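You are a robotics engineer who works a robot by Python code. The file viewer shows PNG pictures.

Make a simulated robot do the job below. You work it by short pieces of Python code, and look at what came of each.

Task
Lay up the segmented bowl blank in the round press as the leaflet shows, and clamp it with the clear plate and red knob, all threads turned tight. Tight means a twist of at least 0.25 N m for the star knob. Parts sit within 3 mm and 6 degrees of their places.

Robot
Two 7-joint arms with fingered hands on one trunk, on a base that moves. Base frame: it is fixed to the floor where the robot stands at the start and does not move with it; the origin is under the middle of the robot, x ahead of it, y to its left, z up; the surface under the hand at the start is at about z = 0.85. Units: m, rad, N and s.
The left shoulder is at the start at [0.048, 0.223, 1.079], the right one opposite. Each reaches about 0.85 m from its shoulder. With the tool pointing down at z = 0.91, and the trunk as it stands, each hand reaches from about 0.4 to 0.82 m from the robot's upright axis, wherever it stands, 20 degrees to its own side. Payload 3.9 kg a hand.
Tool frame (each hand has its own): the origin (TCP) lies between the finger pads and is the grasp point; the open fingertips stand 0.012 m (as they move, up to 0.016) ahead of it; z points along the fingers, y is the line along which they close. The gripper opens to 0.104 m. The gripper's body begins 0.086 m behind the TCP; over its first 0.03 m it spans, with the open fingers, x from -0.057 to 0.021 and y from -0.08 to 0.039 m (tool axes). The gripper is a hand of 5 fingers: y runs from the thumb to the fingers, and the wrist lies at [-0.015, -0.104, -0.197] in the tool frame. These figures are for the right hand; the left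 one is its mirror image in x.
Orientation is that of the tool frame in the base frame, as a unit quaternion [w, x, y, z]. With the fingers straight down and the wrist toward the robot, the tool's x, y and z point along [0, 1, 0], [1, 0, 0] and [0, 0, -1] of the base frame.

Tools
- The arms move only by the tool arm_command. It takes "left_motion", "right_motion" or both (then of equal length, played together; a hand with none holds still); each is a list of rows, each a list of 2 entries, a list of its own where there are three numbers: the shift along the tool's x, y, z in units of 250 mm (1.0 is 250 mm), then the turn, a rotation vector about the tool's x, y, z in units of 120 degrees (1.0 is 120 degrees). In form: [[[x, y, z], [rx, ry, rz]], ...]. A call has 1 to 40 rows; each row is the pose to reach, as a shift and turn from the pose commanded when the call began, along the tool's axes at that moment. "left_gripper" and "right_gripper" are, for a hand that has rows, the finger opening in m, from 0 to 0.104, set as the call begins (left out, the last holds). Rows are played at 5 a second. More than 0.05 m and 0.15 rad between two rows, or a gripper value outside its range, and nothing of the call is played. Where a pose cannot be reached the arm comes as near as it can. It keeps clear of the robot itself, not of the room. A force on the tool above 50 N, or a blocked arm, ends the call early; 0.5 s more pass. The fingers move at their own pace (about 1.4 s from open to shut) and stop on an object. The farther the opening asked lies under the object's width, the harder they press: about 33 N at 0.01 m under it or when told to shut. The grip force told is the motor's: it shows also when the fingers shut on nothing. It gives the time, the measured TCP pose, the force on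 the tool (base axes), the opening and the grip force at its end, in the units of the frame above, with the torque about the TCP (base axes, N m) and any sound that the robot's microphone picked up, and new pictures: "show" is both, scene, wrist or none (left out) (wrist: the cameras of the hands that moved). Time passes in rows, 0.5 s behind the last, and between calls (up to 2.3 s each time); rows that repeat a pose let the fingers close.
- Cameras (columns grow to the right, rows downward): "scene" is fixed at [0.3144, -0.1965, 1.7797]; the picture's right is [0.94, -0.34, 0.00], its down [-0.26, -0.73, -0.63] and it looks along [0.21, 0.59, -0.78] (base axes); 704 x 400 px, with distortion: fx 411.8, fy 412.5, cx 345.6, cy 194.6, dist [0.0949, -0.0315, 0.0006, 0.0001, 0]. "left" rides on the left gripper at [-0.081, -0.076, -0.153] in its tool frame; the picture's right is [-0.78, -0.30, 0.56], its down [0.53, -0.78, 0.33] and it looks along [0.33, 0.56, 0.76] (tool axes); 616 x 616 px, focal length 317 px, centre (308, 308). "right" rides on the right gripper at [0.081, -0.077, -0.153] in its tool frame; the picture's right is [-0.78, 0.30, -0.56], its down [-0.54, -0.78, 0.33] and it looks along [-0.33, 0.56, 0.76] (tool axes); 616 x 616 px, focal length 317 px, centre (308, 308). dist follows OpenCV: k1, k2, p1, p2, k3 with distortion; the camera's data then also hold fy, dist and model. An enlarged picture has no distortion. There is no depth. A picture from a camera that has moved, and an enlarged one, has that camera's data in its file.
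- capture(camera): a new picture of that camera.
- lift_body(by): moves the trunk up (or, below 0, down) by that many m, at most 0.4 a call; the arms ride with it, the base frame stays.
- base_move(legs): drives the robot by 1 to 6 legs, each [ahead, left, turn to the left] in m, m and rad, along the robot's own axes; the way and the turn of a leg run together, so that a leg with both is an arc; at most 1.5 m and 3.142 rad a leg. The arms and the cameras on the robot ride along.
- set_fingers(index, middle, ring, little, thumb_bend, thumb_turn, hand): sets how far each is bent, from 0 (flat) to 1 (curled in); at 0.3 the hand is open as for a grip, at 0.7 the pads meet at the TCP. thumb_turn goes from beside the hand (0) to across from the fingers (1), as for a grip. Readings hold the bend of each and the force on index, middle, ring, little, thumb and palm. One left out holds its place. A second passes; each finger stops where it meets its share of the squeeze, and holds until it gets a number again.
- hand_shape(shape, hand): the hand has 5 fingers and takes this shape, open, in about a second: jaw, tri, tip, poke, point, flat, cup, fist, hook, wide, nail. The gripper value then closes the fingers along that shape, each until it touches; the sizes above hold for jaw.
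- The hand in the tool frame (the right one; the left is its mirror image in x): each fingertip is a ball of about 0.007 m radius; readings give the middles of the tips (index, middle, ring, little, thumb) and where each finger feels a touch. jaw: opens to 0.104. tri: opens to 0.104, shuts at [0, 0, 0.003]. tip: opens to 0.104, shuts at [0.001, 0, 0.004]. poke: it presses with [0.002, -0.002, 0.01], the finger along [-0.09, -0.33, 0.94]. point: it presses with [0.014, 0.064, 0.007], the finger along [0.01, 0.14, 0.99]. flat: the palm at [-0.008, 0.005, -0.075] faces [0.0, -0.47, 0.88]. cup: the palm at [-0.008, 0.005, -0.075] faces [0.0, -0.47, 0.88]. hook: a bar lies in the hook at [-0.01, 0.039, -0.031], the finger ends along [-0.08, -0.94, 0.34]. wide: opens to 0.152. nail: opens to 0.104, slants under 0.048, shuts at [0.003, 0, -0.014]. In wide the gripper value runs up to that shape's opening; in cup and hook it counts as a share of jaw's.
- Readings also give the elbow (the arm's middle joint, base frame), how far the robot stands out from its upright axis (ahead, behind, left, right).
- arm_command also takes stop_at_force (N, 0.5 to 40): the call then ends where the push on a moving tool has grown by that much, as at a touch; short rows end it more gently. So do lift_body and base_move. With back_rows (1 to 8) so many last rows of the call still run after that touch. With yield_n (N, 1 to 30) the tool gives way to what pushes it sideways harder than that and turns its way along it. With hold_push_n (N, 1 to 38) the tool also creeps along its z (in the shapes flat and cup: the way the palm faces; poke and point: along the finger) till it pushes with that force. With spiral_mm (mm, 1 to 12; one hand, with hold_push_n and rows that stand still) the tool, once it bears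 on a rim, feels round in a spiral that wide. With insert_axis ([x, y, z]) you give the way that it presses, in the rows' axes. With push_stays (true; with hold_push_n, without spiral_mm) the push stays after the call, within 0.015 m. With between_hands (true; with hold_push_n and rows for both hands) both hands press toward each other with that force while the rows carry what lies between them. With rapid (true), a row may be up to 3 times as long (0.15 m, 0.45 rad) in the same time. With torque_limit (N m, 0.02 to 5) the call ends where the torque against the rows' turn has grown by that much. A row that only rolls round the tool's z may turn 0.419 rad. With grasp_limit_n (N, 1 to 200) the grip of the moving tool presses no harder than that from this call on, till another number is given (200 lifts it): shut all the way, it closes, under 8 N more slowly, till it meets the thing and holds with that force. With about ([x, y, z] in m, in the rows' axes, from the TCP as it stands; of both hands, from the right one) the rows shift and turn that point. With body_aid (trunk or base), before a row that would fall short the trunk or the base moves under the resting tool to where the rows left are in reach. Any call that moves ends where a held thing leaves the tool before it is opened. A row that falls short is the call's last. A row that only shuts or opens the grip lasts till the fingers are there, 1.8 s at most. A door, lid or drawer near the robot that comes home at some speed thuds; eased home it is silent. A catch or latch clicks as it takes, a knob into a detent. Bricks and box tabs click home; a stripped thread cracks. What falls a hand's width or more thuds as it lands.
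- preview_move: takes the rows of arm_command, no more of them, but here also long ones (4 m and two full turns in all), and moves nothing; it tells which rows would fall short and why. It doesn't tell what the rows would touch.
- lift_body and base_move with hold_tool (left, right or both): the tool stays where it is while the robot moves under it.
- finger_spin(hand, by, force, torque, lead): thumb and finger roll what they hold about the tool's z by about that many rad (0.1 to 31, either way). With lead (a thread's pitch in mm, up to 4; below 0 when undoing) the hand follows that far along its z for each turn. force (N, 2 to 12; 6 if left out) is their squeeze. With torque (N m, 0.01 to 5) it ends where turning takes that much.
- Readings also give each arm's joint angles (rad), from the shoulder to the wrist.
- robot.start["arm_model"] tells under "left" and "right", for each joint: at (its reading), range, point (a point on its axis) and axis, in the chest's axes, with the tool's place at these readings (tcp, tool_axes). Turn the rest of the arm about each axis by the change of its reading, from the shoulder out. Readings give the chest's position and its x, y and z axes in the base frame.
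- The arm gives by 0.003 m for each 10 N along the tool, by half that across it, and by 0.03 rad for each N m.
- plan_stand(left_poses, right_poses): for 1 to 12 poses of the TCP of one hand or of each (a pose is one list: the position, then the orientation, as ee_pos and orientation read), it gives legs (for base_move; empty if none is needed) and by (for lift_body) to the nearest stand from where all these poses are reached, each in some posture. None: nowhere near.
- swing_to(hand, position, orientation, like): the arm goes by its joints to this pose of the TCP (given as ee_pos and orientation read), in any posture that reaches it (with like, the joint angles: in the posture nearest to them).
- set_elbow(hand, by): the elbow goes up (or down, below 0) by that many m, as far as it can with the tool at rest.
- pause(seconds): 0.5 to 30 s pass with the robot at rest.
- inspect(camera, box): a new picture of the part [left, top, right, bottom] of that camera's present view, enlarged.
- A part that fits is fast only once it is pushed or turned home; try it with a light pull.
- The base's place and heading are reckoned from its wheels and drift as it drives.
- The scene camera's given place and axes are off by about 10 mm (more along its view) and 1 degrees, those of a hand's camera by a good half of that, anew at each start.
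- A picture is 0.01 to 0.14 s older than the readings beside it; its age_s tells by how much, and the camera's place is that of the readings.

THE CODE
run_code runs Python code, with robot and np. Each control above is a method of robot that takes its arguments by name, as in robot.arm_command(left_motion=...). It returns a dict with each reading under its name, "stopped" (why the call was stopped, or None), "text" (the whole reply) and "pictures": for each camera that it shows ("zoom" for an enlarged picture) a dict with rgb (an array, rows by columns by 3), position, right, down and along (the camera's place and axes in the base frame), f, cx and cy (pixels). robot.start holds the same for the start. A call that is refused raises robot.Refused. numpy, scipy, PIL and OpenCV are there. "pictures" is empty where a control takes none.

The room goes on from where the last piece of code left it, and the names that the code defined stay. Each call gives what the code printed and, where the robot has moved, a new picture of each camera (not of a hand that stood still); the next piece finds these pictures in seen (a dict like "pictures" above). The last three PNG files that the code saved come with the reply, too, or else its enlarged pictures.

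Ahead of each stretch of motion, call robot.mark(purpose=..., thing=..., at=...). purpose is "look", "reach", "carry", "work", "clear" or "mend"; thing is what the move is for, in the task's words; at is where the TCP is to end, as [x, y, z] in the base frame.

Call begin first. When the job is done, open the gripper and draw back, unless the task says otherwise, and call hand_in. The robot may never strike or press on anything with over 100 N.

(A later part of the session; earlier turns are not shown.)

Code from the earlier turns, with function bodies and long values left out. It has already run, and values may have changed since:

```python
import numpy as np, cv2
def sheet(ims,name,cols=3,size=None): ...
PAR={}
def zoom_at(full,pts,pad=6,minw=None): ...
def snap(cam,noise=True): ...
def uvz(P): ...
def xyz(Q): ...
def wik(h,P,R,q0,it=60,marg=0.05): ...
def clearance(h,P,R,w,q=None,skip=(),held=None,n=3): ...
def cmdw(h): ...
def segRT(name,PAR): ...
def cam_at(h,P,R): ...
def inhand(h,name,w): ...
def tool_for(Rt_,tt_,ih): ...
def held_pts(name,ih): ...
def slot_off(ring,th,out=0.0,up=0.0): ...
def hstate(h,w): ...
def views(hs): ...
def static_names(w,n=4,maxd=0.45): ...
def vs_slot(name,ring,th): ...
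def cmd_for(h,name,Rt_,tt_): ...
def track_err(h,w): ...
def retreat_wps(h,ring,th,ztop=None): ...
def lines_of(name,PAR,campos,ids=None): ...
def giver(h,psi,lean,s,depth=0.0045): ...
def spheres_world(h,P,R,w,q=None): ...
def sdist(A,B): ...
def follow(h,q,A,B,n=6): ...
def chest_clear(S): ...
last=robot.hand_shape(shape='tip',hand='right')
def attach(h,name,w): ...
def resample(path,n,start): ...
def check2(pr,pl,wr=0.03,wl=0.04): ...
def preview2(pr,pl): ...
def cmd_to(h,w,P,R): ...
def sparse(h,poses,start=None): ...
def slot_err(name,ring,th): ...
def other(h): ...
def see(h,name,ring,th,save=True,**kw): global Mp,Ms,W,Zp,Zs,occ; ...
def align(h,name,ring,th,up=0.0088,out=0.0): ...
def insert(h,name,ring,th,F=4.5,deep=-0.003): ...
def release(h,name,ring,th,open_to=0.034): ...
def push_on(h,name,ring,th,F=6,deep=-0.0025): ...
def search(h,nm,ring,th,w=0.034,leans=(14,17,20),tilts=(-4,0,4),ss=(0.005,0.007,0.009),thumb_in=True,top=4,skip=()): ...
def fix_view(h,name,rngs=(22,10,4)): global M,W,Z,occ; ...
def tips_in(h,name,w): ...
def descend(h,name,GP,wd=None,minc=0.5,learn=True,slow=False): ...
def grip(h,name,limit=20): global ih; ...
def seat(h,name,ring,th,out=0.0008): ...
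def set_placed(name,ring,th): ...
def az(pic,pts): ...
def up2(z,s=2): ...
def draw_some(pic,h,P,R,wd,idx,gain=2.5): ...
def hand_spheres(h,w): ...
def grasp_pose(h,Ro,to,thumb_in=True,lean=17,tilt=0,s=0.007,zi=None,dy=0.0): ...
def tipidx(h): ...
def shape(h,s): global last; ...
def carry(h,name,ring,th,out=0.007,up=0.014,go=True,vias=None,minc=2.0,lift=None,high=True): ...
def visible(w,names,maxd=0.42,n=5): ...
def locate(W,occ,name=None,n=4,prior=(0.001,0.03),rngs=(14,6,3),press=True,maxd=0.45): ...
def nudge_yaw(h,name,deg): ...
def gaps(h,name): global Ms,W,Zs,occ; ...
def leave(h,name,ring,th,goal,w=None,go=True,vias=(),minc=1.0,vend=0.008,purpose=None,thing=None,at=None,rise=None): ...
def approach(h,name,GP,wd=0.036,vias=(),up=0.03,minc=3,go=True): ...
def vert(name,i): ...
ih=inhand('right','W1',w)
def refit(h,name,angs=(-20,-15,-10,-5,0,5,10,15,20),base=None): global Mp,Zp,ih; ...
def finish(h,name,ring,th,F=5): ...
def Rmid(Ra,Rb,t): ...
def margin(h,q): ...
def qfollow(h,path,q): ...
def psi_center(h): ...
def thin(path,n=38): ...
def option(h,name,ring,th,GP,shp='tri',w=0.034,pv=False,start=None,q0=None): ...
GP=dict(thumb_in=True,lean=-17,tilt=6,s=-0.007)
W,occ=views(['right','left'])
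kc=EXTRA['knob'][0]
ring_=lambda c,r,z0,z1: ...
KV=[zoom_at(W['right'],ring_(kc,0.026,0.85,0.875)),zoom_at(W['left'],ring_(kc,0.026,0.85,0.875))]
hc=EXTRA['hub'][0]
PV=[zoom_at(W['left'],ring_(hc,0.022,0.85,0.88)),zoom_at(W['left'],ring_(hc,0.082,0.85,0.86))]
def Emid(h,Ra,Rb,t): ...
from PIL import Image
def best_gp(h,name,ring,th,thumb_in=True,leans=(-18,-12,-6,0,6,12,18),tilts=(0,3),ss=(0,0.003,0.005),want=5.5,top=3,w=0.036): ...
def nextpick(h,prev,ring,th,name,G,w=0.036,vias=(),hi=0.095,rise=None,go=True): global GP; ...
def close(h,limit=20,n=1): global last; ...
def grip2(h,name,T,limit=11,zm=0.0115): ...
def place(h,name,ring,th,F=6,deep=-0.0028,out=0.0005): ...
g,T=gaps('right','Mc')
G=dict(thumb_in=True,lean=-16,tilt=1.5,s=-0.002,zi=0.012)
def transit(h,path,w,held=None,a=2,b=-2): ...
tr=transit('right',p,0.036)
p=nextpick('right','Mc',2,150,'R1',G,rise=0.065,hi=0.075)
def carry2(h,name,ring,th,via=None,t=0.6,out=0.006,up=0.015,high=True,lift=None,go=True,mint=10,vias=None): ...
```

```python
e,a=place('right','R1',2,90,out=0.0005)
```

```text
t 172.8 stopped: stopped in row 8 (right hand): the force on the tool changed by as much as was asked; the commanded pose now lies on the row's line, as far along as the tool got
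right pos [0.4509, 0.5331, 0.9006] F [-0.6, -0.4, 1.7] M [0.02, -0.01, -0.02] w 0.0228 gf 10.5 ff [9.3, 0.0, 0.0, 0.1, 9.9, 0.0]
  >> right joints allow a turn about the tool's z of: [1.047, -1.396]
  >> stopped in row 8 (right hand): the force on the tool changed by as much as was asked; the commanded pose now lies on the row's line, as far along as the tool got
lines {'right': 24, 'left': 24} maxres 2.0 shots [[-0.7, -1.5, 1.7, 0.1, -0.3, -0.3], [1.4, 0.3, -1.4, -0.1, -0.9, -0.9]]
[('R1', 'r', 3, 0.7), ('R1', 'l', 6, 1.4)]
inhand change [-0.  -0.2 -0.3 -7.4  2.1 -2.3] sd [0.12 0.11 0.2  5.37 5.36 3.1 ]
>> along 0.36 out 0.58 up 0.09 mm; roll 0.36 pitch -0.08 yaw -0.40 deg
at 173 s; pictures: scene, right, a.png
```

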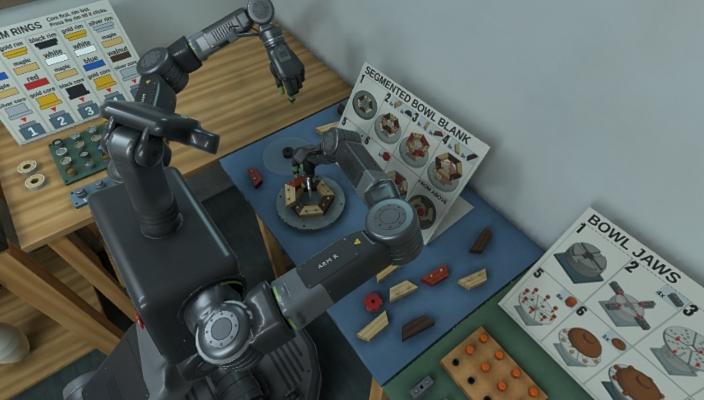

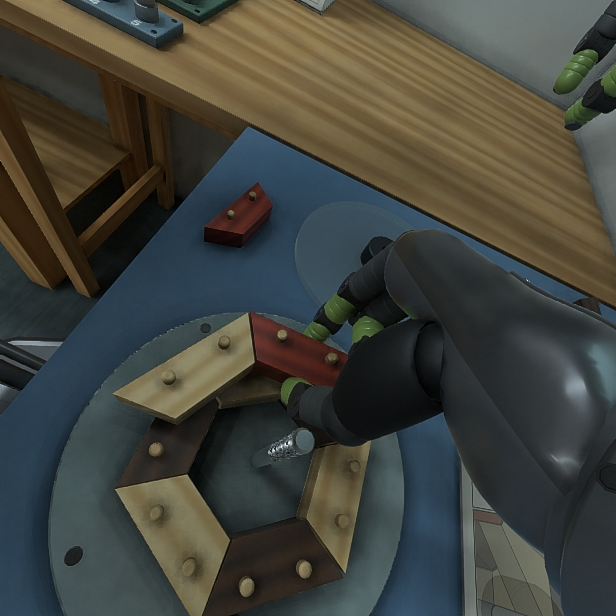

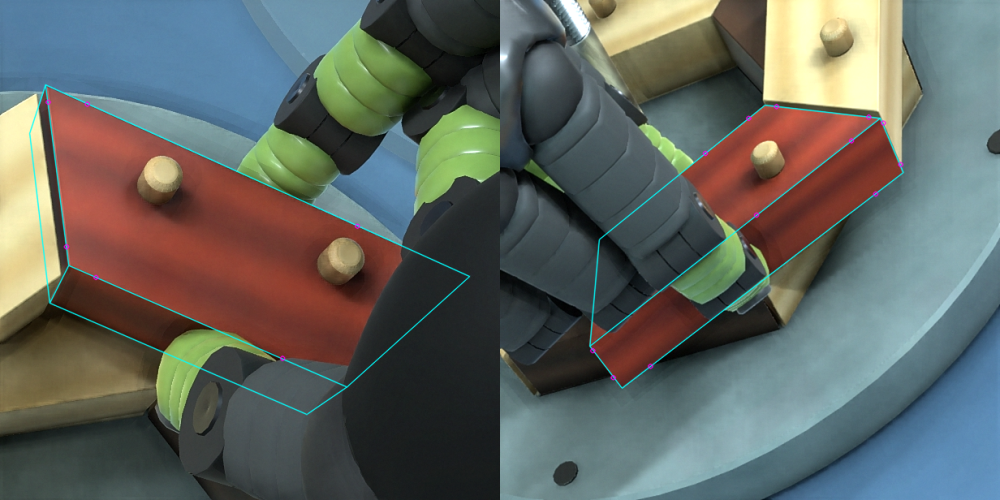

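```python
release('right','R1',2,90,0.034); g,T=gaps('right','R1')
for lean,s in ((-16,-0.002),(16,0.002)):
    option('right','Me',2,30,dict(thumb_in=True,lean=lean,tilt=1.5,s=s),'tip',pv=True)
G=dict(thumb_in=True,lean=-16,tilt=1.5,s=-0.002,zi=0.012)
Pg,Rg=grasp_pose('right',*segRT('Me',PAR),**G)
vias=[(xyz([0.66,0.06,0.985]),Emid('right',cmdw('right')[1],Rg,0.7),0.06)]
p=nextpick('right','R1',2,90,'Me',G,go=False,rise=0.10,hi=0.075,vias=vias)
print(transit('right',p,0.036),[tuple(uvz(P).round(3).tolist()) for P,R in p[::2]])
Image.fromarray(W['right']['rgb'][::4,::4]).save('s.png')
```

```text
t 174.3 stopped: None
right pos [0.4499, 0.5331, 0.8999] F [0.0, -0.3, -0.3] M [0.0, -0.01, -0.05] w 0.0337 gf 0.1 ff [0.0, 0.0, 0.0, 0.0, 0.0, 0.0]
  >> right joints allow a turn about the tool's z of: [1.047, -1.396]
lines {'right': 23, 'left': 30} maxres 2.0 shots [[-1.8, -1.8, 0.0, -0.1, -0.2, -0.9], [1.7, 0.2, -1.4, -0.2, -1.1, -1.0]]
gaps mm [4.7 4.4] clear [(5.0, 'post'), (5.3, 'W1'), (5.8, 'Ma')] along 0.46 out 0.47 up 0.00 mm; roll 0.00 pitch 0.00 yaw -0.36 deg
right tip Me (2, 30) {'thumb_in': True, 'lean': -16.0, 'tilt': 1.5, 's': -0.002} psi [78. 30.] rows 19 19 bad 0 0 marg (0.33, 6) (0.31, 3) [(-6.6, 'leaflet2'), (31.2, 'WL2')] [(5.0, 'post'), (6.8, 'Mf')] every row is in reach
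right tip Me (2, 30) {'thumb_in': True, 'lean': 16.0, 'tilt': 1.5, 's': 0.002} psi [78. 30.] rows 19 19 bad 0 0 marg (0.71, 5) (0.3, 2) [(30.3, 'R2'), (39.6, 'leaflet2')] [(5.0, 'post'), (5.8, 'Mf')] every row is in reach
20 ([(4.1, 'R1', 0), (4.9, 'post', 0), (9.0, 'leaflet2', 19), (9.6, 'W1', 0), (10.0, 'Ma', 0)], 'ikfail 0', array([ 1.76,  0.65, -1.76,  0.54,  2.38, -1.71, -1.35])) every row is in reach ('arms', np.float64(0.106), 'chest', np.float64(0.18))
[(21.9, 'leaflet2', 17), (30.5, 'post', 4), (30.8, 'post', 5)] [(0.575, 0.394, 0.913), (0.575, 0.409, 0.975), (0.591, 0.35, 0.998), (0.609, 0.274, 0.994), (0.627, 0.198, 0.991), (0.645, 0.122, 0.988), (0.672, 0.049, 0.98), (0.713, -0.016, 0.963), (0.755, -0.075, 0.943), (0.766, -0.09, 0.905)]
at 174 s; pictures: scene, right, s.png
```

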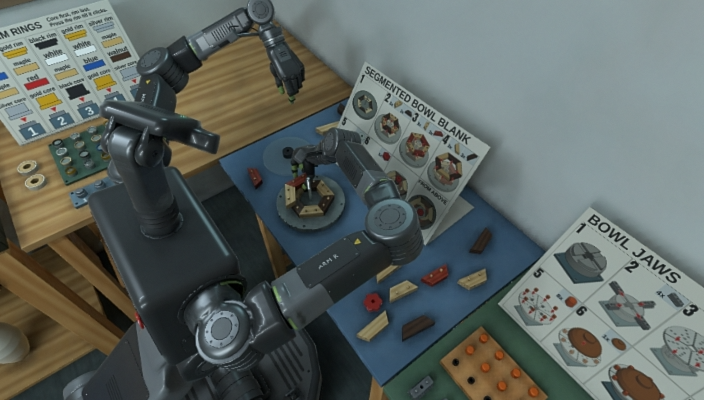

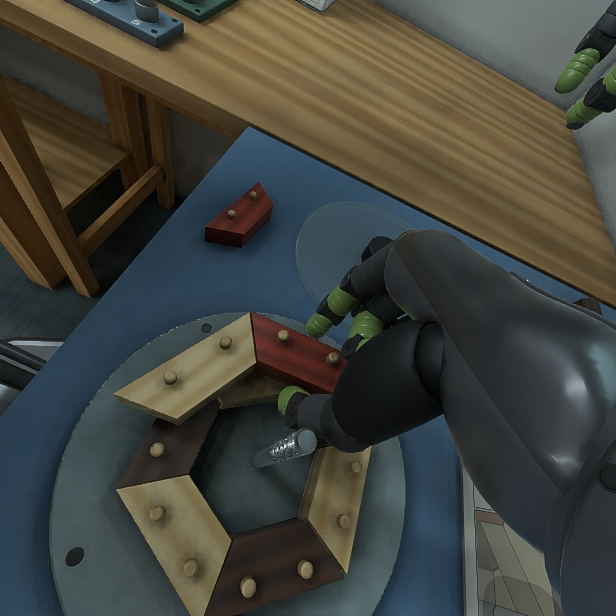

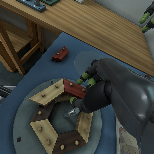

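```python
def gopick(h,prev,ring,th,name,G,via=None,t=0.7,rise=0.10,hi=0.075,w=0.036,mint=12,go=True):
    Pg,Rg=grasp_pose(h,*segRT(name,PAR),**G)
    vias=[] if via is None else [(xyz(via),Emid(h,cmdw(h)[1],Rg,t),0.06)]
    p=nextpick(h,prev,ring,th,name,G,go=False,rise=rise,hi=hi,vias=vias,w=w)
    tr=transit(h,p,w); q,b=qfollow(h,p+[(Pg,Rg)],np.array(last[h+'_joint angles'])); cl=clearance(h,Pg,Rg,w,q,('table',name),n=2); print(tr,cl,b)
    if not go: print([tuple(uvz(P).round(3).tolist()) for P,R in p[::2]]); return p
    assert tr[0][0]>mint and cl[0][0]>5 and g.min()>0.002
    nextpick(h,prev,ring,th,name,G,rise=rise,hi=hi,vias=vias,w=w)
    return descend(h,name,GP)
T=gopick('right','R1',2,90,'Me',dict(thumb_in=True,lean=16,tilt=1.5,s=0.002,zi=0.012),via=[0.66,0.06,0.985])
```

```text
20 ([(4.1, 'R1', 0), (4.9, 'post', 0), (9.6, 'W1', 0), (10.0, 'Ma', 0), (19.0, 'Me', 19)], 'ikfail 0', array([ 1.9 ,  1.1 , -1.82,  1.42,  2.15, -1.02, -1.29])) every row is in reach ('arms', np.float64(0.106), 'chest', np.float64(0.178))
[(30.2, 'post', 4), (30.7, 'post', 5), (31.8, 'post', 2)] [(30.5, 'R2'), (39.5, 'leaflet2')] 0
20 ([(4.1, 'R1', 0), (4.9, 'post', 0), (9.6, 'W1', 0), (10.0, 'Ma', 0), (19.0, 'Me', 19)], 'ikfail 0', array([ 1.9 ,  1.1 , -1.82,  1.42,  2.15, -1.02, -1.29])) every row is in reach ('arms', np.float64(0.106), 'chest', np.float64(0.178))
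t 179.5 stopped: None
right pos [0.7556, 0.1146, 0.8951] F [0.7, -0.5, 1.0] M [0.0, 0.01, 0.0] w 0.035 gf 0.0 ff [0.1, 0.1, 0.1, 0.0, 0.0, 0.0]
   joint angles [1.871, 1.1, -1.778, 1.412, 2.131, -1.028, -1.285]
  >> right joints allow a turn about the tool's z of: [0.698, -2.094]
[('Me', 'r', 8, 0.7), ('R2', 'r', 9, 1.5), ('Md', 'r', 5, 1.4)]
shot [ 0.3 -0.9 -0.5  0.8 -0.1 -0. ]
corr [-0.1  0.3  0.3] [(4.3, 'Me'), (30.6, 'R2'), (39.7, 'leaflet2')]
t 180.6 stopped: None
right pos [0.7552, 0.1163, 0.866] F [0.5, -0.6, 0.0] M [0.0, -0.01, -0.01] w 0.035 gf 0.1 ff [0.1, 0.0, 0.1, 0.0, 0.0, 0.0]
  >> right joints allow a turn about the tool's z of: [0.698, -2.094]
[('Me', 'r', 7, 0.8), ('R2', 'r', 9, 0.8)]
shot [-0.8  0.7 -1.7  1.1 -0.5 -1.1]
tips [[0.0004, -0.0248, 0.0112], [0.0026, 0.0254, 0.0136]] [(4.1, 'Me'), (4.6, 'table'), (31.1, 'R2')]
at 181 s; pictures: scene, right, a.png
```

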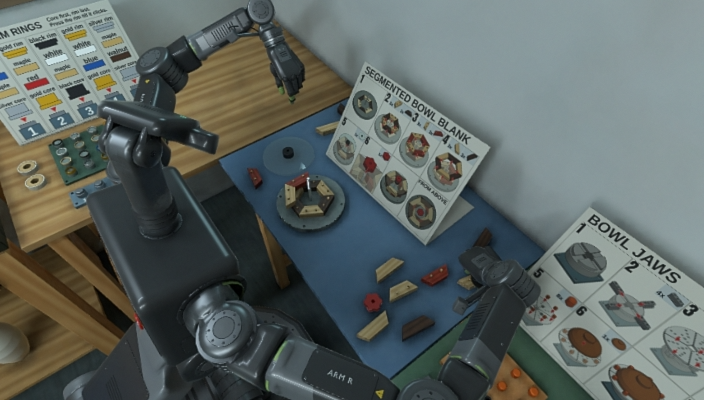

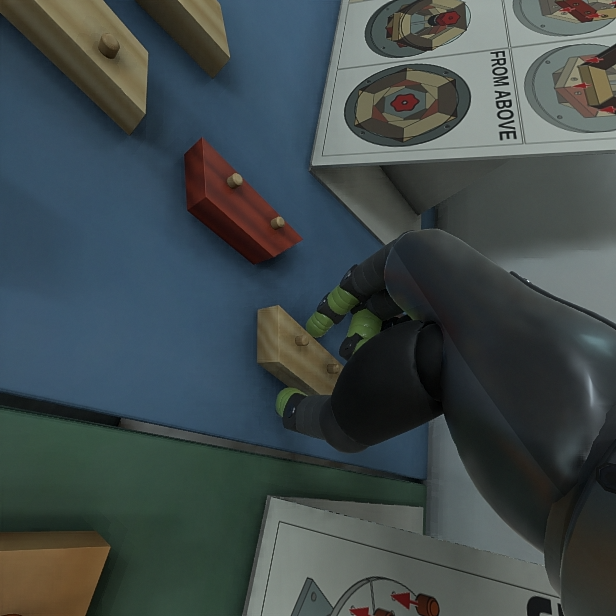

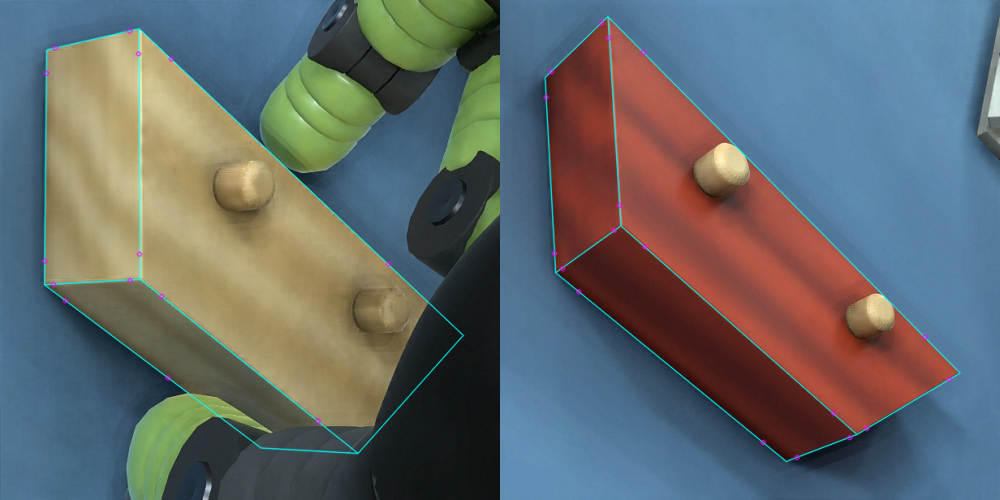

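```python
grip2('right','Me',T)
e,a=carry2('right','Me',2,30,via=[0.655,0.08,0.975],t=0.4)
```

```text
adj [0 0 0]
t 181.7 stopped: None
right pos [0.7553, 0.1164, 0.866] F [0.7, 0.0, -0.2] M [0.01, 0.0, -0.01] w 0.022 gf 11.2 ff [8.6, 0.0, 0.1, 0.0, 8.8, 0.0]
  >> right joints allow a turn about the tool's z of: [0.698, -2.094]
[('R2', 'r', 9, 0.8)]
[('Me', 'r', 7, 1.7)]
moved by grip (along,across,deg) [-0.34  0.82] 0.24
free fit - table fit [-0.86 -0.38  0.51] [-0.26  0.96  0.55] sd [0.25 0.19 0.65 9.27 9.31 3.53] res 0.8
tips [[0.0019, -0.0175, 0.0108], [0.0029, 0.0189, 0.0124]]
19 ([(4.2, 'held-R1', 18), (9.0, 'held-Mf', 18), (9.0, 'held-W1', 18), (10.6, 'post', 18), (15.8, 'R1', 18)], 'ikfail 0', array([ 2.17, -0.1 , -1.9 ,  1.75,  1.28, -1.25,  1.35])) every row is in reach ('arms', np.float64(0.118), 'chest', np.float64(0.119))
[(33.1, 'post', 15), (38.5, 'held-R2', 2), (48.8, 'held-R2', 3)] [(0.76, -0.089, 0.881), (0.72, -0.025, 0.939), (0.664, 0.074, 0.971), (0.651, 0.19, 0.988), (0.647, 0.308, 1.002), (0.634, 0.379, 0.961), (0.622, 0.372, 0.918)]
19 ([(4.2, 'held-R1', 18), (9.0, 'held-Mf', 18), (9.0, 'held-W1', 18), (10.6, 'post', 18), (15.8, 'R1', 18)], 'ikfail 0', array([ 2.17, -0.1 , -1.9 ,  1.75,  1.28, -1.25,  1.35])) every row is in reach ('arms', np.float64(0.118), 'chest', np.float64(0.119))
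t 186.0 stopped: None
right pos [0.5009, 0.5261, 0.9164] F [-0.1, -0.1, -0.1] M [0.01, 0.04, -0.03] w 0.02 gf 10.9 ff [10.2, 0.0, 0.0, 0.0, 10.1, 0.0]
   joint angles [1.944, -0.035, -1.679, 1.77, 1.105, -1.504, 1.262]
  >> right joints allow a turn about the tool's z of: [1.047, -2.443]
lines {'right': 22, 'left': 35} maxres 2.3 shots [[-0.3, -0.1, -0.3, -0.6, -0.5, -0.2], [2.2, -1.7, -0.1, 0.6, -0.6, -0.1]]
[('Me', 'r', 7, 2.4), ('Me', 'l', 7, 0.9)]
inhand change [  0.5   0.3   0.2 -16.9  18.1   5.6] sd [0.12 0.09 0.16 3.85 4.15 3.1 ]
>> along 1.15 out 6.70 up 14.44 mm; roll -0.38 pitch 1.01 yaw -1.12 deg
at 186 s; pictures: scene, right, a.png
```

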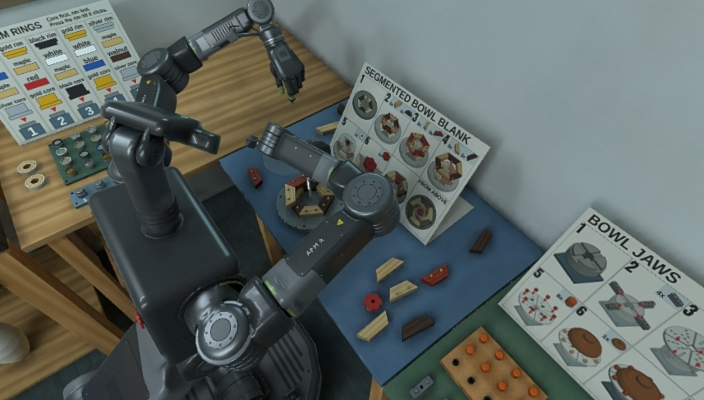

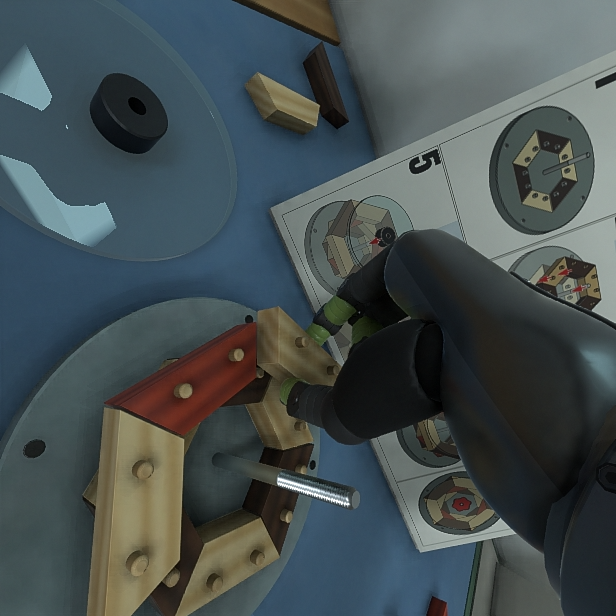

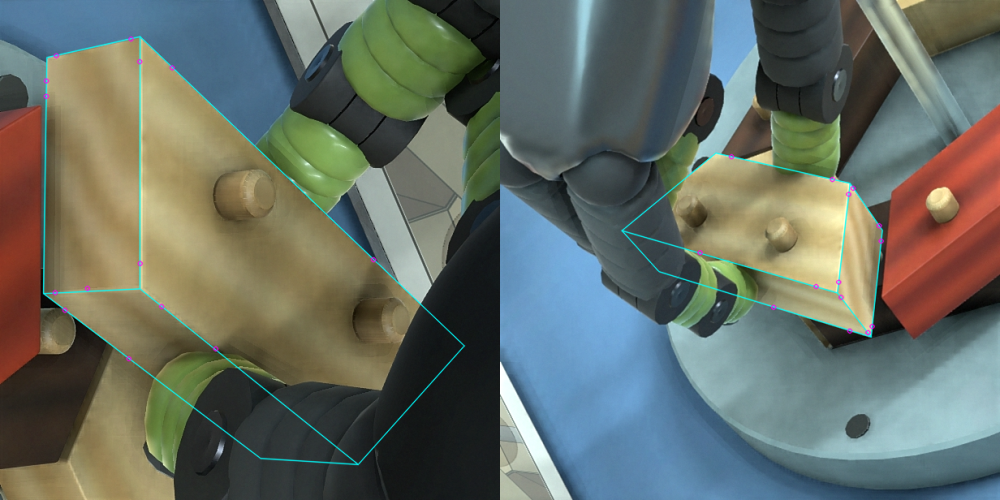

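```python
PV+= [zoom_at(W['right'],ring_(hc,0.022,0.85,0.88)),zoom_at(W['right'],ring_(hc,0.082,0.85,0.86))]
e,a=place('right','Me',2,30,out=0.0005)
```

```text
t 187.9 stopped: None
right pos [0.4978, 0.5194, 0.9025] F [-0.5, -0.6, 3.5] M [-0.06, 0.03, -0.05] w 0.02 gf 11.0 ff [10.3, 0.0, 0.0, 0.1, 11.0, 0.0]
  >> right joints allow a turn about the tool's z of: [1.047, -2.618]
lines {'right': 23, 'left': 34} maxres 3.0 shots [[0.2, 0.3, 0.7, -0.8, 0.0, -0.5], [2.1, -1.2, -0.4, 0.8, -0.6, -0.1]]
[('Me', 'r', 3, 0.6), ('Me', 'l', 4, 0.5)]
inhand change [ 0.6  0.2 -0.1  1.4  8.  -0.4] sd [0.17 0.15 0.19 4.55 5.7  3.98]
>> along -0.53 out -0.36 up 0.28 mm; roll -0.15 pitch 0.36 yaw 0.18 deg
at 188 s; pictures: scene, right, a.png
```

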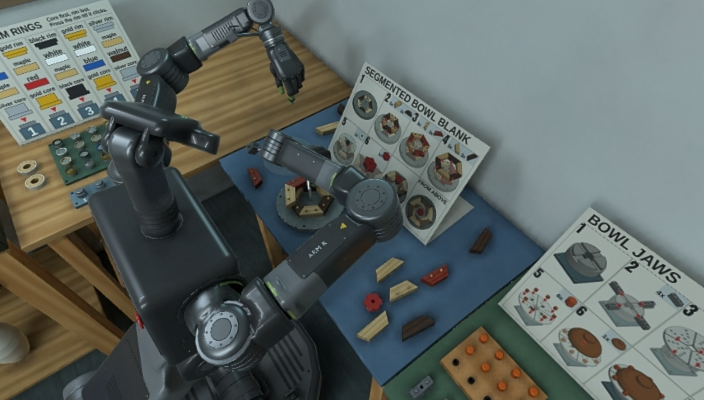

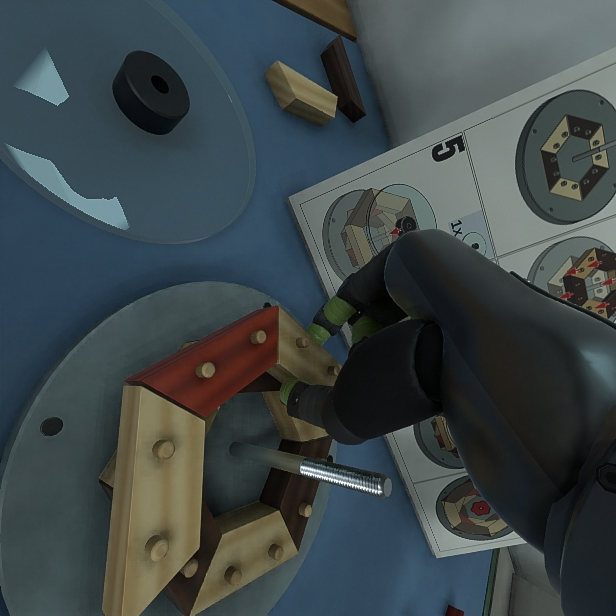

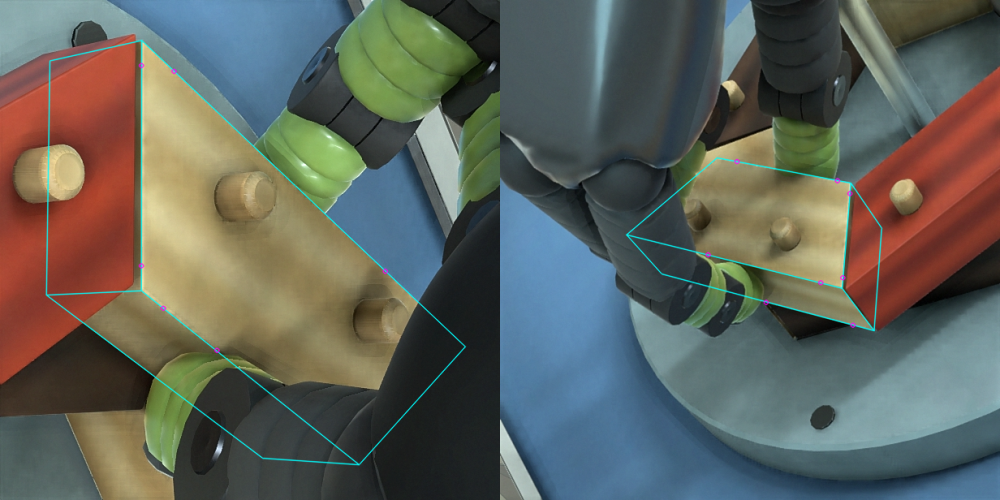

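```python
release('right','Me',2,30,0.034); g,T=gaps('right','Me')
for lean,s in ((-16,-0.002),(16,0.002)):
    option('right','R2',2,-30,dict(thumb_in=True,lean=lean,tilt=1.5,s=s),'tip',pv=True)
Image.fromarray(W['right']['rgb'][::4,::4]).save('s.png')
```

```text
t 191.0 stopped: None
right pos [0.4988, 0.5196, 0.9019] F [0.4, -0.5, 0.3] M [0.02, 0.02, 0.0] w 0.0343 gf 0.0 ff [0.1, 0.0, 0.0, 0.1, 0.1, 0.0]
  >> right joints allow a turn about the tool's z of: [1.047, -2.618]
lines {'right': 21, 'left': 36} maxres 2.2 shots [[0.3, 0.7, -0.4, -0.2, -0.7, -0.7], [2.3, -1.1, -0.3, 0.8, -0.6, -0.1]]
gaps mm [3.7 3.9] clear [(4.3, 'post'), (6.7, 'Mf'), (7.4, 'W1')] along -0.55 out -0.05 up 0.00 mm; roll 0.00 pitch 0.00 yaw 0.42 deg
right tip R2 (2, -30) {'thumb_in': True, 'lean': -16.0, 'tilt': 1.5, 's': -0.002} psi [ 84. -30.] rows 17 23 bad 0 0 marg (0.44, 6) (0.35, 6) [(31.0, 'WL2'), (37.4, 'ML1')] [(5.0, 'post'), (6.6, 'W3')] every row is in reach
right tip R2 (2, -30) {'thumb_in': True, 'lean': 16.0, 'tilt': 1.5, 's': 0.002} psi [ 84. -30.] rows 17 23 bad 0 0 marg (0.76, 4) (0.09, 6) [(25.8, 'Md'), (34.4, 'ML1')] [(5.0, 'post'), (5.3, 'W3')] every row is in reach
at 191 s; pictures: scene, right, s.png
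```

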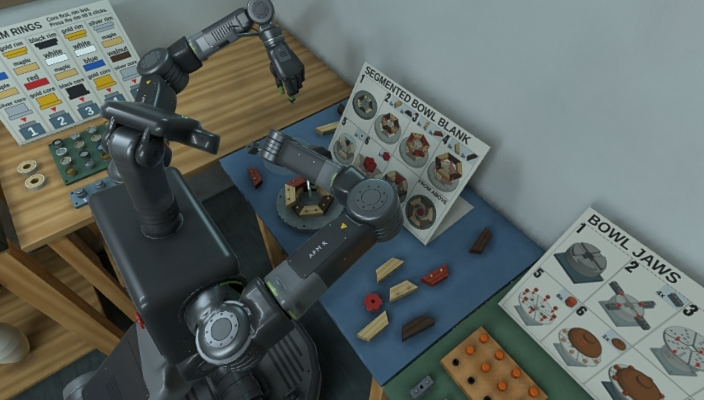

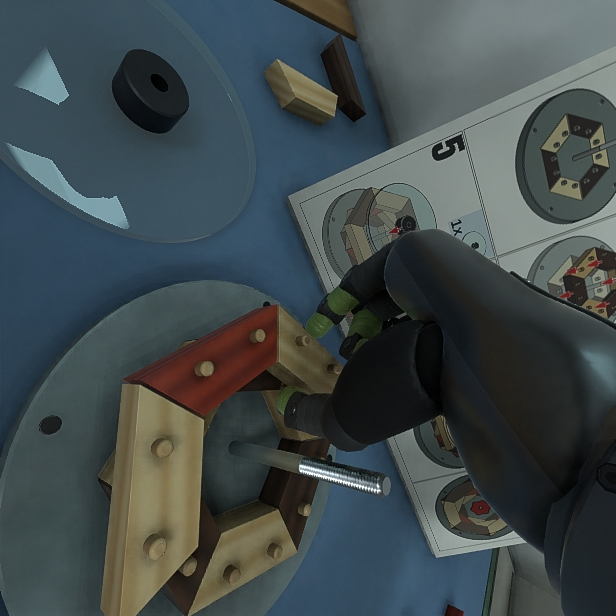

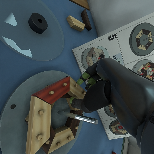

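```python
T=gopick('right','Me',2,30,'R2',dict(thumb_in=True,lean=-16,tilt=1.5,s=-0.002,zi=0.012),via=[0.645,0.10,0.98],t=0.7,rise=0.09)
```

```text
17 ([(4.3, 'post', 0), (4.4, 'Me', 0), (10.6, 'Mf', 0), (11.5, 'W1', 0), (17.7, 'R1', 0)], 'ikfail 0', array([ 1.58,  0.87, -1.34,  1.18,  2.12, -1.63, -1.03])) every row is in reach ('arms', np.float64(0.124), 'chest', np.float64(0.133))
[(30.9, 'post', 2), (41.4, 'R2', 14), (41.6, 'post', 3)] [(31.6, 'WL2'), (37.1, 'ML1')] 0
17 ([(4.3, 'post', 0), (4.4, 'Me', 0), (10.6, 'Mf', 0), (11.5, 'W1', 0), (17.7, 'R1', 0)], 'ikfail 0', array([ 1.58,  0.87, -1.34,  1.18,  2.12, -1.63, -1.03])) every row is in reach ('arms', np.float64(0.124), 'chest', np.float64(0.133))
t 195.3 stopped: None
right pos [0.6817, 0.1549, 0.8955] F [-0.3, -0.3, -0.1] M [-0.04, 0.0, 0.03] w 0.0356 gf 0.1 ff [0.0, 0.0, 0.0, 0.0, 0.1, 0.1]
   joint angles [1.564, 0.876, -1.304, 1.187, 2.101, -1.639, -1.019]
  >> right joints allow a turn about the tool's z of: [3.84, -0.698]
[('R2', 'r', 7, 0.6), ('Md', 'r', 7, 0.7), ('ML1', 'r', 7, 1.1)]
shot [-0.3 -0.5  0.1  0.4  0.1  0.8]
corr [-0.1  0.9 -0.8] [(4.6, 'R2'), (31.6, 'WL2'), (37.2, 'ML1')]
t 196.5 stopped: None
right pos [0.6827, 0.1587, 0.8653] F [0.0, -0.2, 0.5] M [0.0, 0.03, -0.02] w 0.0356 gf 0.0 ff [0.0, 0.1, 0.0, 0.0, 0.0, 0.1]
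  >> right joints allow a turn about the tool's z of: [3.84, -0.698]
[('R2', 'r', 7, 0.6), ('Md', 'r', 7, 0.8), ('ML1', 'r', 7, 1.3)]
shot [-0.9 -1.4 -0.4  0.3 -0.7  0.6]
tips [[-0.0017, -0.0273, 0.0103], [-0.003, 0.0243, 0.0125]] [(2.8, 'R2'), (3.9, 'table'), (32.1, 'WL2')]
at 197 s; pictures: scene, right, a.png
```

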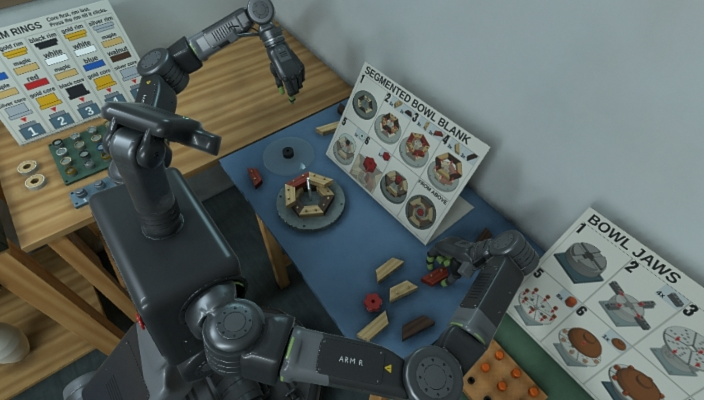

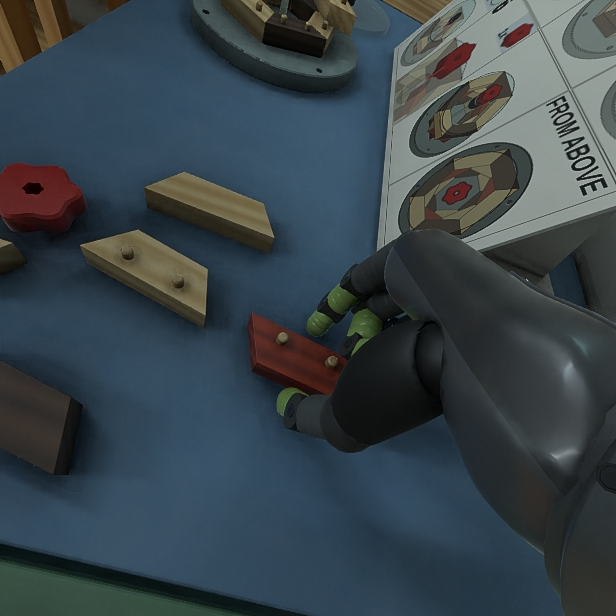

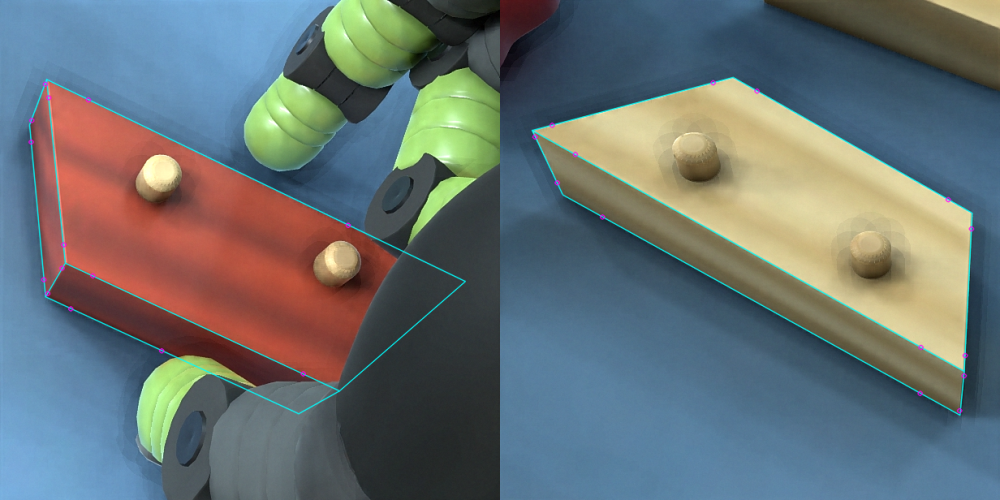

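```python
grip('right','R2',11)
e,a=carry2('right','R2',2,-30,high=False,via=[0.635,0.22,0.975],t=0.75)
```

```text
t 198.0 stopped: None
right pos [0.6826, 0.1584, 0.8654] F [-0.7, -0.4, 0.2] M [-0.03, 0.01, 0.03] w 0.0222 gf 11.5 ff [10.4, 0.0, 0.0, 0.0, 10.4, 0.1]
  >> right joints allow a turn about the tool's z of: [3.84, -0.698]
[('Md', 'r', 7, 1.1), ('ML1', 'r', 7, 1.1)]
[('R2', 'r', 7, 1.3)]
moved by grip (along,across,deg) [-0.36 -1.43] 1.17
free fit - table fit [ 0.19 -0.23  0.07] [-0.8  -0.93 -0.29] sd [ 0.19  0.14  1.03 11.22  6.56  3.08] res 0.7
tips [[-0.0015, -0.0175, 0.0101], [-0.0024, 0.0186, 0.0129]]
21 ([(3.3, 'held-Me', 20), (8.6, 'post', 20), (9.0, 'held-Mf', 20), (9.0, 'held-W3', 20), (17.1, 'Me', 20)], 'ikfail 0', array([ 1.83,  0.15, -1.61,  2.  ,  1.04, -1.79,  2.43])) every row is in reach ('arms', np.float64(0.177), 'chest', np.float64(0.12))
[(32.9, 'held-Me', 17), (41.9, 'held-ML1', 3), (44.6, 'leaflet', 4)] [(0.699, -0.03, 0.88), (0.688, 0.012, 0.926), (0.673, 0.072, 0.94), (0.657, 0.132, 0.954), (0.642, 0.193, 0.969), (0.633, 0.253, 0.962), (0.627, 0.304, 0.935)]
21 ([(3.3, 'held-Me', 20), (8.6, 'post', 20), (9.0, 'held-Mf', 20), (9.0, 'held-W3', 20), (17.1, 'Me', 20)], 'ikfail 0', array([ 1.83,  0.15, -1.61,  2.  ,  1.04, -1.79,  2.43])) every row is in reach ('arms', np.float64(0.177), 'chest', np.float64(0.12))
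t 202.7 stopped: None
right pos [0.518, 0.462, 0.916] F [0.5, 0.2, 1.0] M [0.03, 0.02, 0.01] w 0.0214 gf 11.0 ff [10.8, 0.1, 0.0, 0.0, 10.8, 0.1]
   joint angles [1.834, 0.159, -1.6, 2.016, 1.051, -1.796, 2.429]
  >> right joints allow a turn about the tool's z of: [0.698, -1.745]
lines {'right': 14, 'left': 37} maxres 3.7 shots [[-1.0, 1.0, 0.2, -1.2, -0.9, -0.5], [1.3, -0.1, -0.7, 0.2, -0.5, -0.9]]
[('R2', 'r', 7, 0.9), ('R2', 'l', 7, 1.5)]
inhand change [ 0.1 -0.1 -0.2  3.   4.8 -0.5] sd [0.08 0.1  0.25 5.35 3.4  2.07]
>> along 0.72 out 5.28 up 14.63 mm; roll -0.06 pitch 0.21 yaw 0.07 deg
at 203 s; pictures: scene, right, a.png
```

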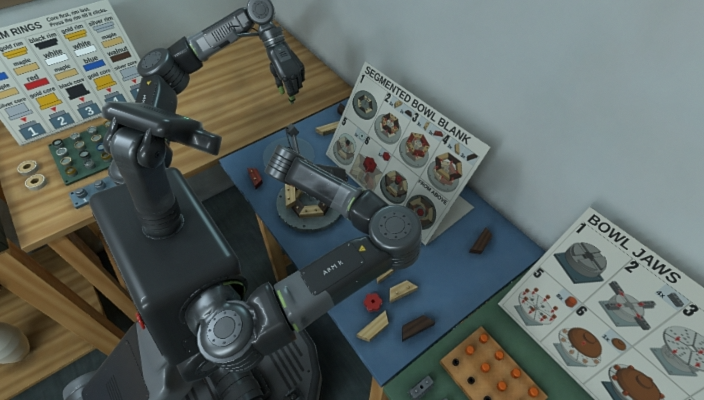

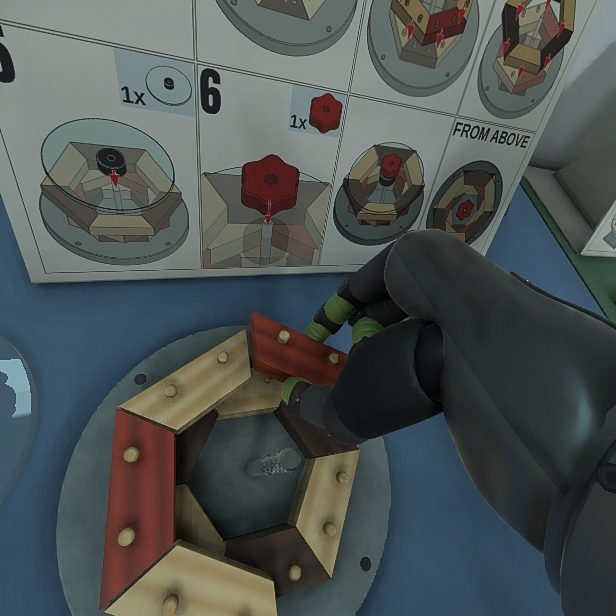

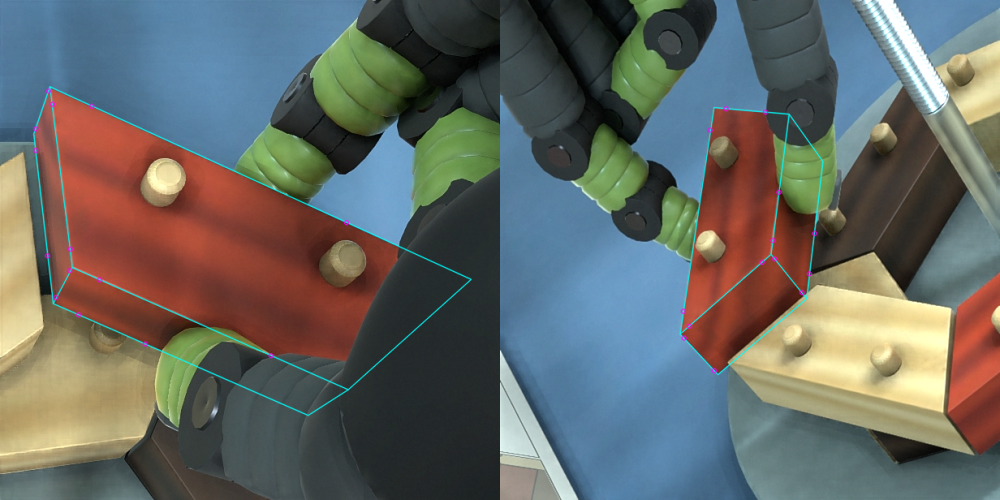

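```python
LP=[robot.inspect(camera='right',box=b)['pictures']['zoom']['rgb'] for b in ([0,40,220,260],[170,60,390,280],[320,110,520,310])]
sheet(LP,'l.png',3,size=616)
e,a=place('right','R2',2,-30,out=0.0005)
```

```text
t 204.6 stopped: None
right pos [0.5117, 0.465, 0.8999] F [-0.4, 0.3, 4.4] M [0.0, 0.02, 0.04] w 0.0216 gf 11.4 ff [11.7, 0.0, 0.0, 0.1, 11.4, 0.0]
  >> right joints allow a turn about the tool's z of: [0.698, -4.363]
lines {'right': 14, 'left': 34} maxres 2.6 shots [[-0.3, 1.1, -0.2, 0.2, -0.2, -0.6], [1.2, -0.3, -0.5, 0.0, -0.5, -0.9]]
[('R2', 'r', 2, 0.3), ('R2', 'l', 3, 0.6)]
inhand change [ 0.5 -0.2 -0.  -0.5 -1.8 -8.4] sd [ 0.46  0.24  0.63  9.9  11.49  2.79]
>> along 0.47 out 0.13 up -0.28 mm; roll 0.05 pitch -0.18 yaw 0.22 deg
at 205 s; pictures: scene, right, l.png, a.png
```

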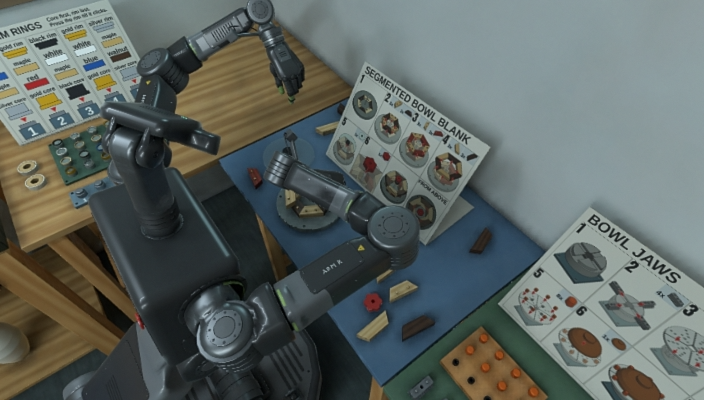

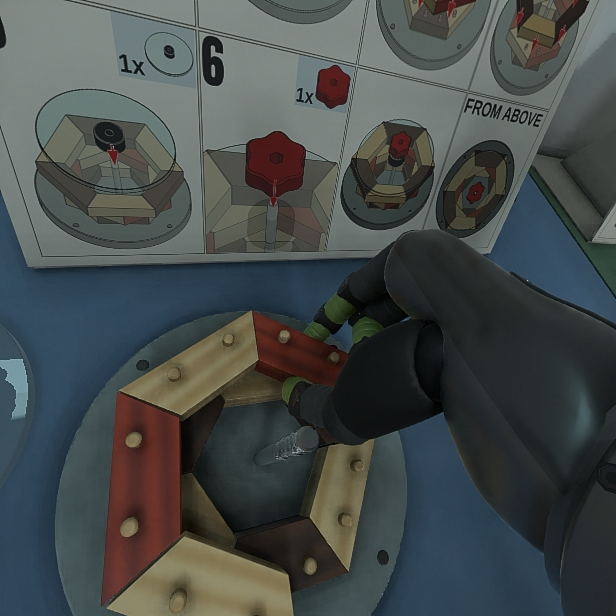

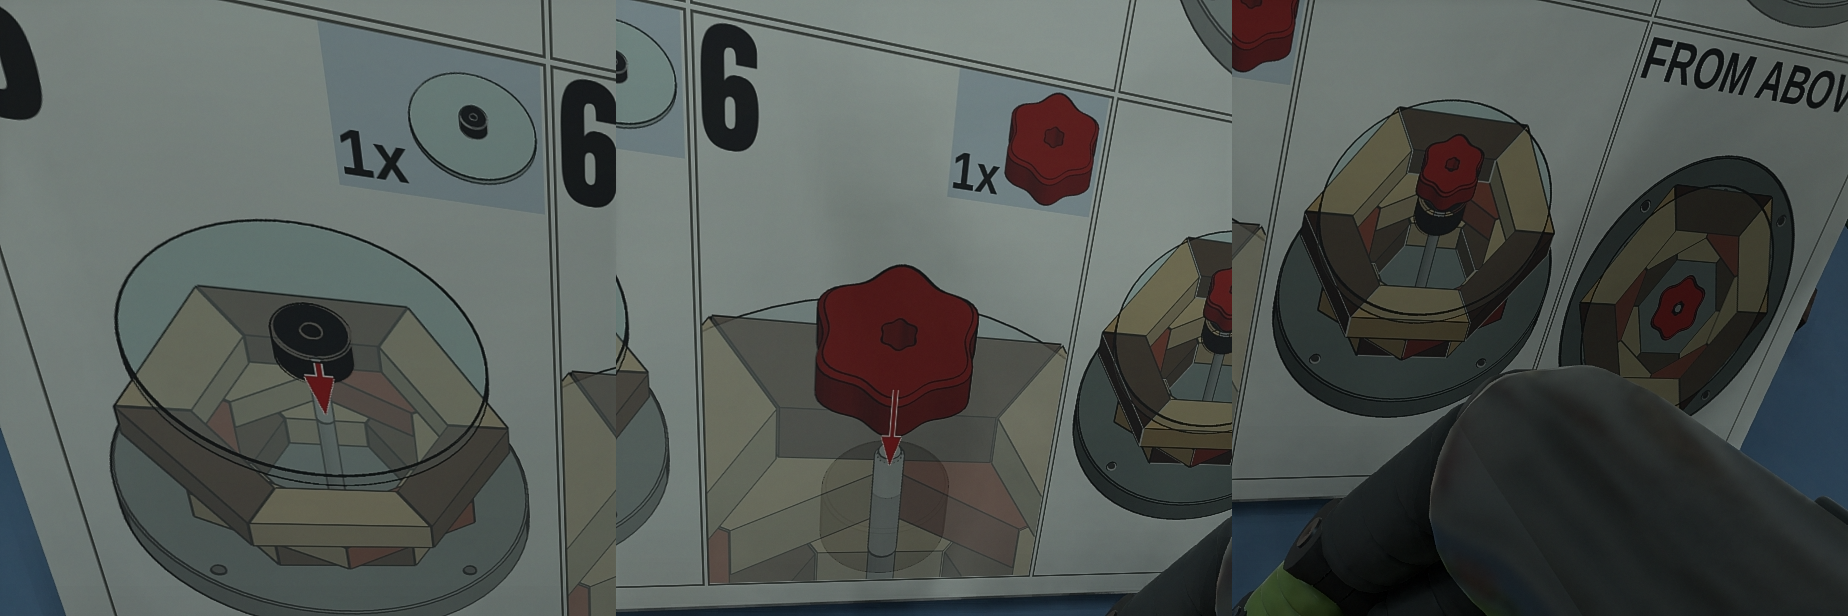

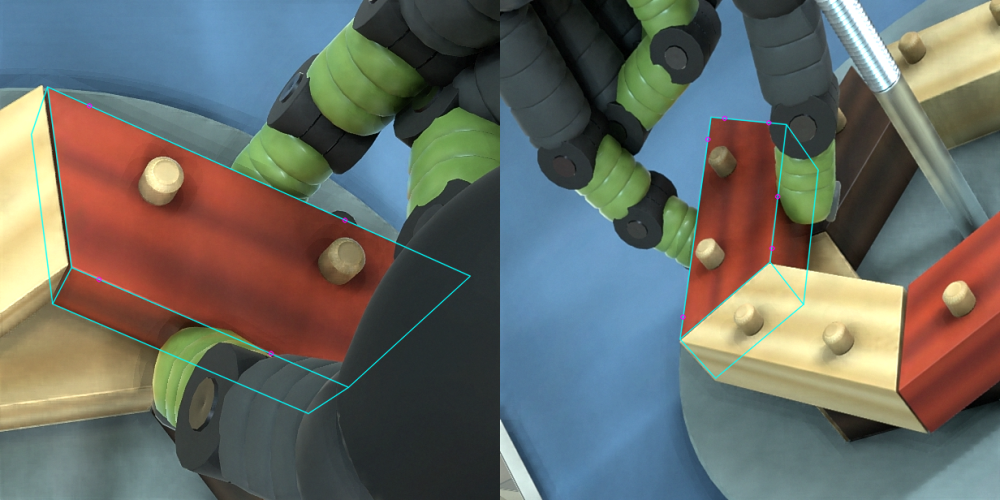

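```python
release('right','R2',2,-30,0.034); g,T=gaps('right','R2')
G=best_gp('right','Md',2,-90,False,leans=(-16,-10,0,6,10,14,18),want=8,top=6)
for G_ in (G,dict(thumb_in=False,lean=12,tilt=0,s=0.0),dict(thumb_in=False,lean=-14,tilt=0,s=0.0)): option('right','Md',2,-90,G_,'tip',pv=True)
Image.fromarray(W['right']['rgb'][::4,::4]).save('s.png')
```

```text
t 207.5 stopped: None
right pos [0.512, 0.4646, 0.8997] F [-0.2, -0.4, 0.2] M [0.01, 0.01, 0.01] w 0.0349 gf 0.0 ff [0.1, 0.1, 0.1, 0.1, 0.0, 0.0]
  >> right joints allow a turn about the tool's z of: [0.698, -4.363]
lines {'right': 13, 'left': 34} maxres 2.6 shots [[0.0, 0.6, -0.4, -0.4, 0.1, -0.2], [1.3, -0.3, -0.4, 0.0, -0.5, -0.9]]
gaps mm [4.3 5.3] clear [(4.6, 'post'), (6.5, 'W3'), (6.9, 'Mf')] along 0.47 out 0.17 up 0.00 mm; roll 0.00 pitch 0.00 yaw 0.25 deg
   Md (np.float64(7.7), 10, 0, np.int64(0), [(9.9, 'ML1'), (33.0, 'WL1')], [(5.4, 'W3'), (5.5, 'Mb'), (8.1, 'post')])
   Md (np.float64(7.58), 14, 0, np.int64(0), [(9.5, 'ML1'), (32.9, 'WL1')], [(5.4, 'W3'), (5.5, 'Mb'), (9.6, 'post')])
   Md (np.float64(7.46), 18, 0, np.int64(0), [(9.1, 'ML1'), (32.7, 'WL1')], [(5.3, 'W3'), (5.5, 'Mb'), (10.7, 'post')])
   Md (np.float64(7.37), 6, 0, np.float64(0.003), [(9.7, 'ML1'), (33.1, 'ML2')], [(4.9, 'Mb'), (6.2, 'W3'), (8.4, 'post')])
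   Md (np.float64(7.25), 10, 0, np.float64(0.003), [(9.4, 'ML1'), (33.0, 'WL1')], [(4.8, 'Mb'), (6.1, 'W3'), (10.2, 'post')])
   Md (np.float64(7.13), 14, 0, np.float64(0.003), [(9.0, 'ML1'), (32.9, 'WL1')], [(4.8, 'Mb'), (6.1, 'W3'), (11.5, 'post')])
right tip Md (2, -90) {'thumb_in': False, 'lean': 10.0, 'tilt': 0.0, 's': 0.0} psi [80. 90.] rows 22 14 bad 0 0 marg (0.44, 4) (0.41, 4) [(10.6, 'ML1'), (33.5, 'WL1')] [(5.4, 'W3'), (5.5, 'Mb')] every row is in reach
right tip Md (2, -90) {'thumb_in': False, 'lean': 12.0, 'tilt': 0.0, 's': 0.0} psi [80. 90.] rows 22 14 bad 0 0 marg (0.41, 4) (0.39, 4) [(10.4, 'ML1'), (33.5, 'WL1')] [(5.4, 'W3'), (5.5, 'Mb')] every row is in reach
right tip Md (2, -90) {'thumb_in': False, 'lean': -14.0, 'tilt': 0.0, 's': 0.0} psi [80. 90.] rows 22 14 bad 0 0 marg (0.69, 6) (0.72, 4) [(12.3, 'ML1'), (33.3, 'ML2')] [(2.3, 'post'), (5.6, 'Mb')] every row is in reach
at 208 s; pictures: scene, right, s.png
```

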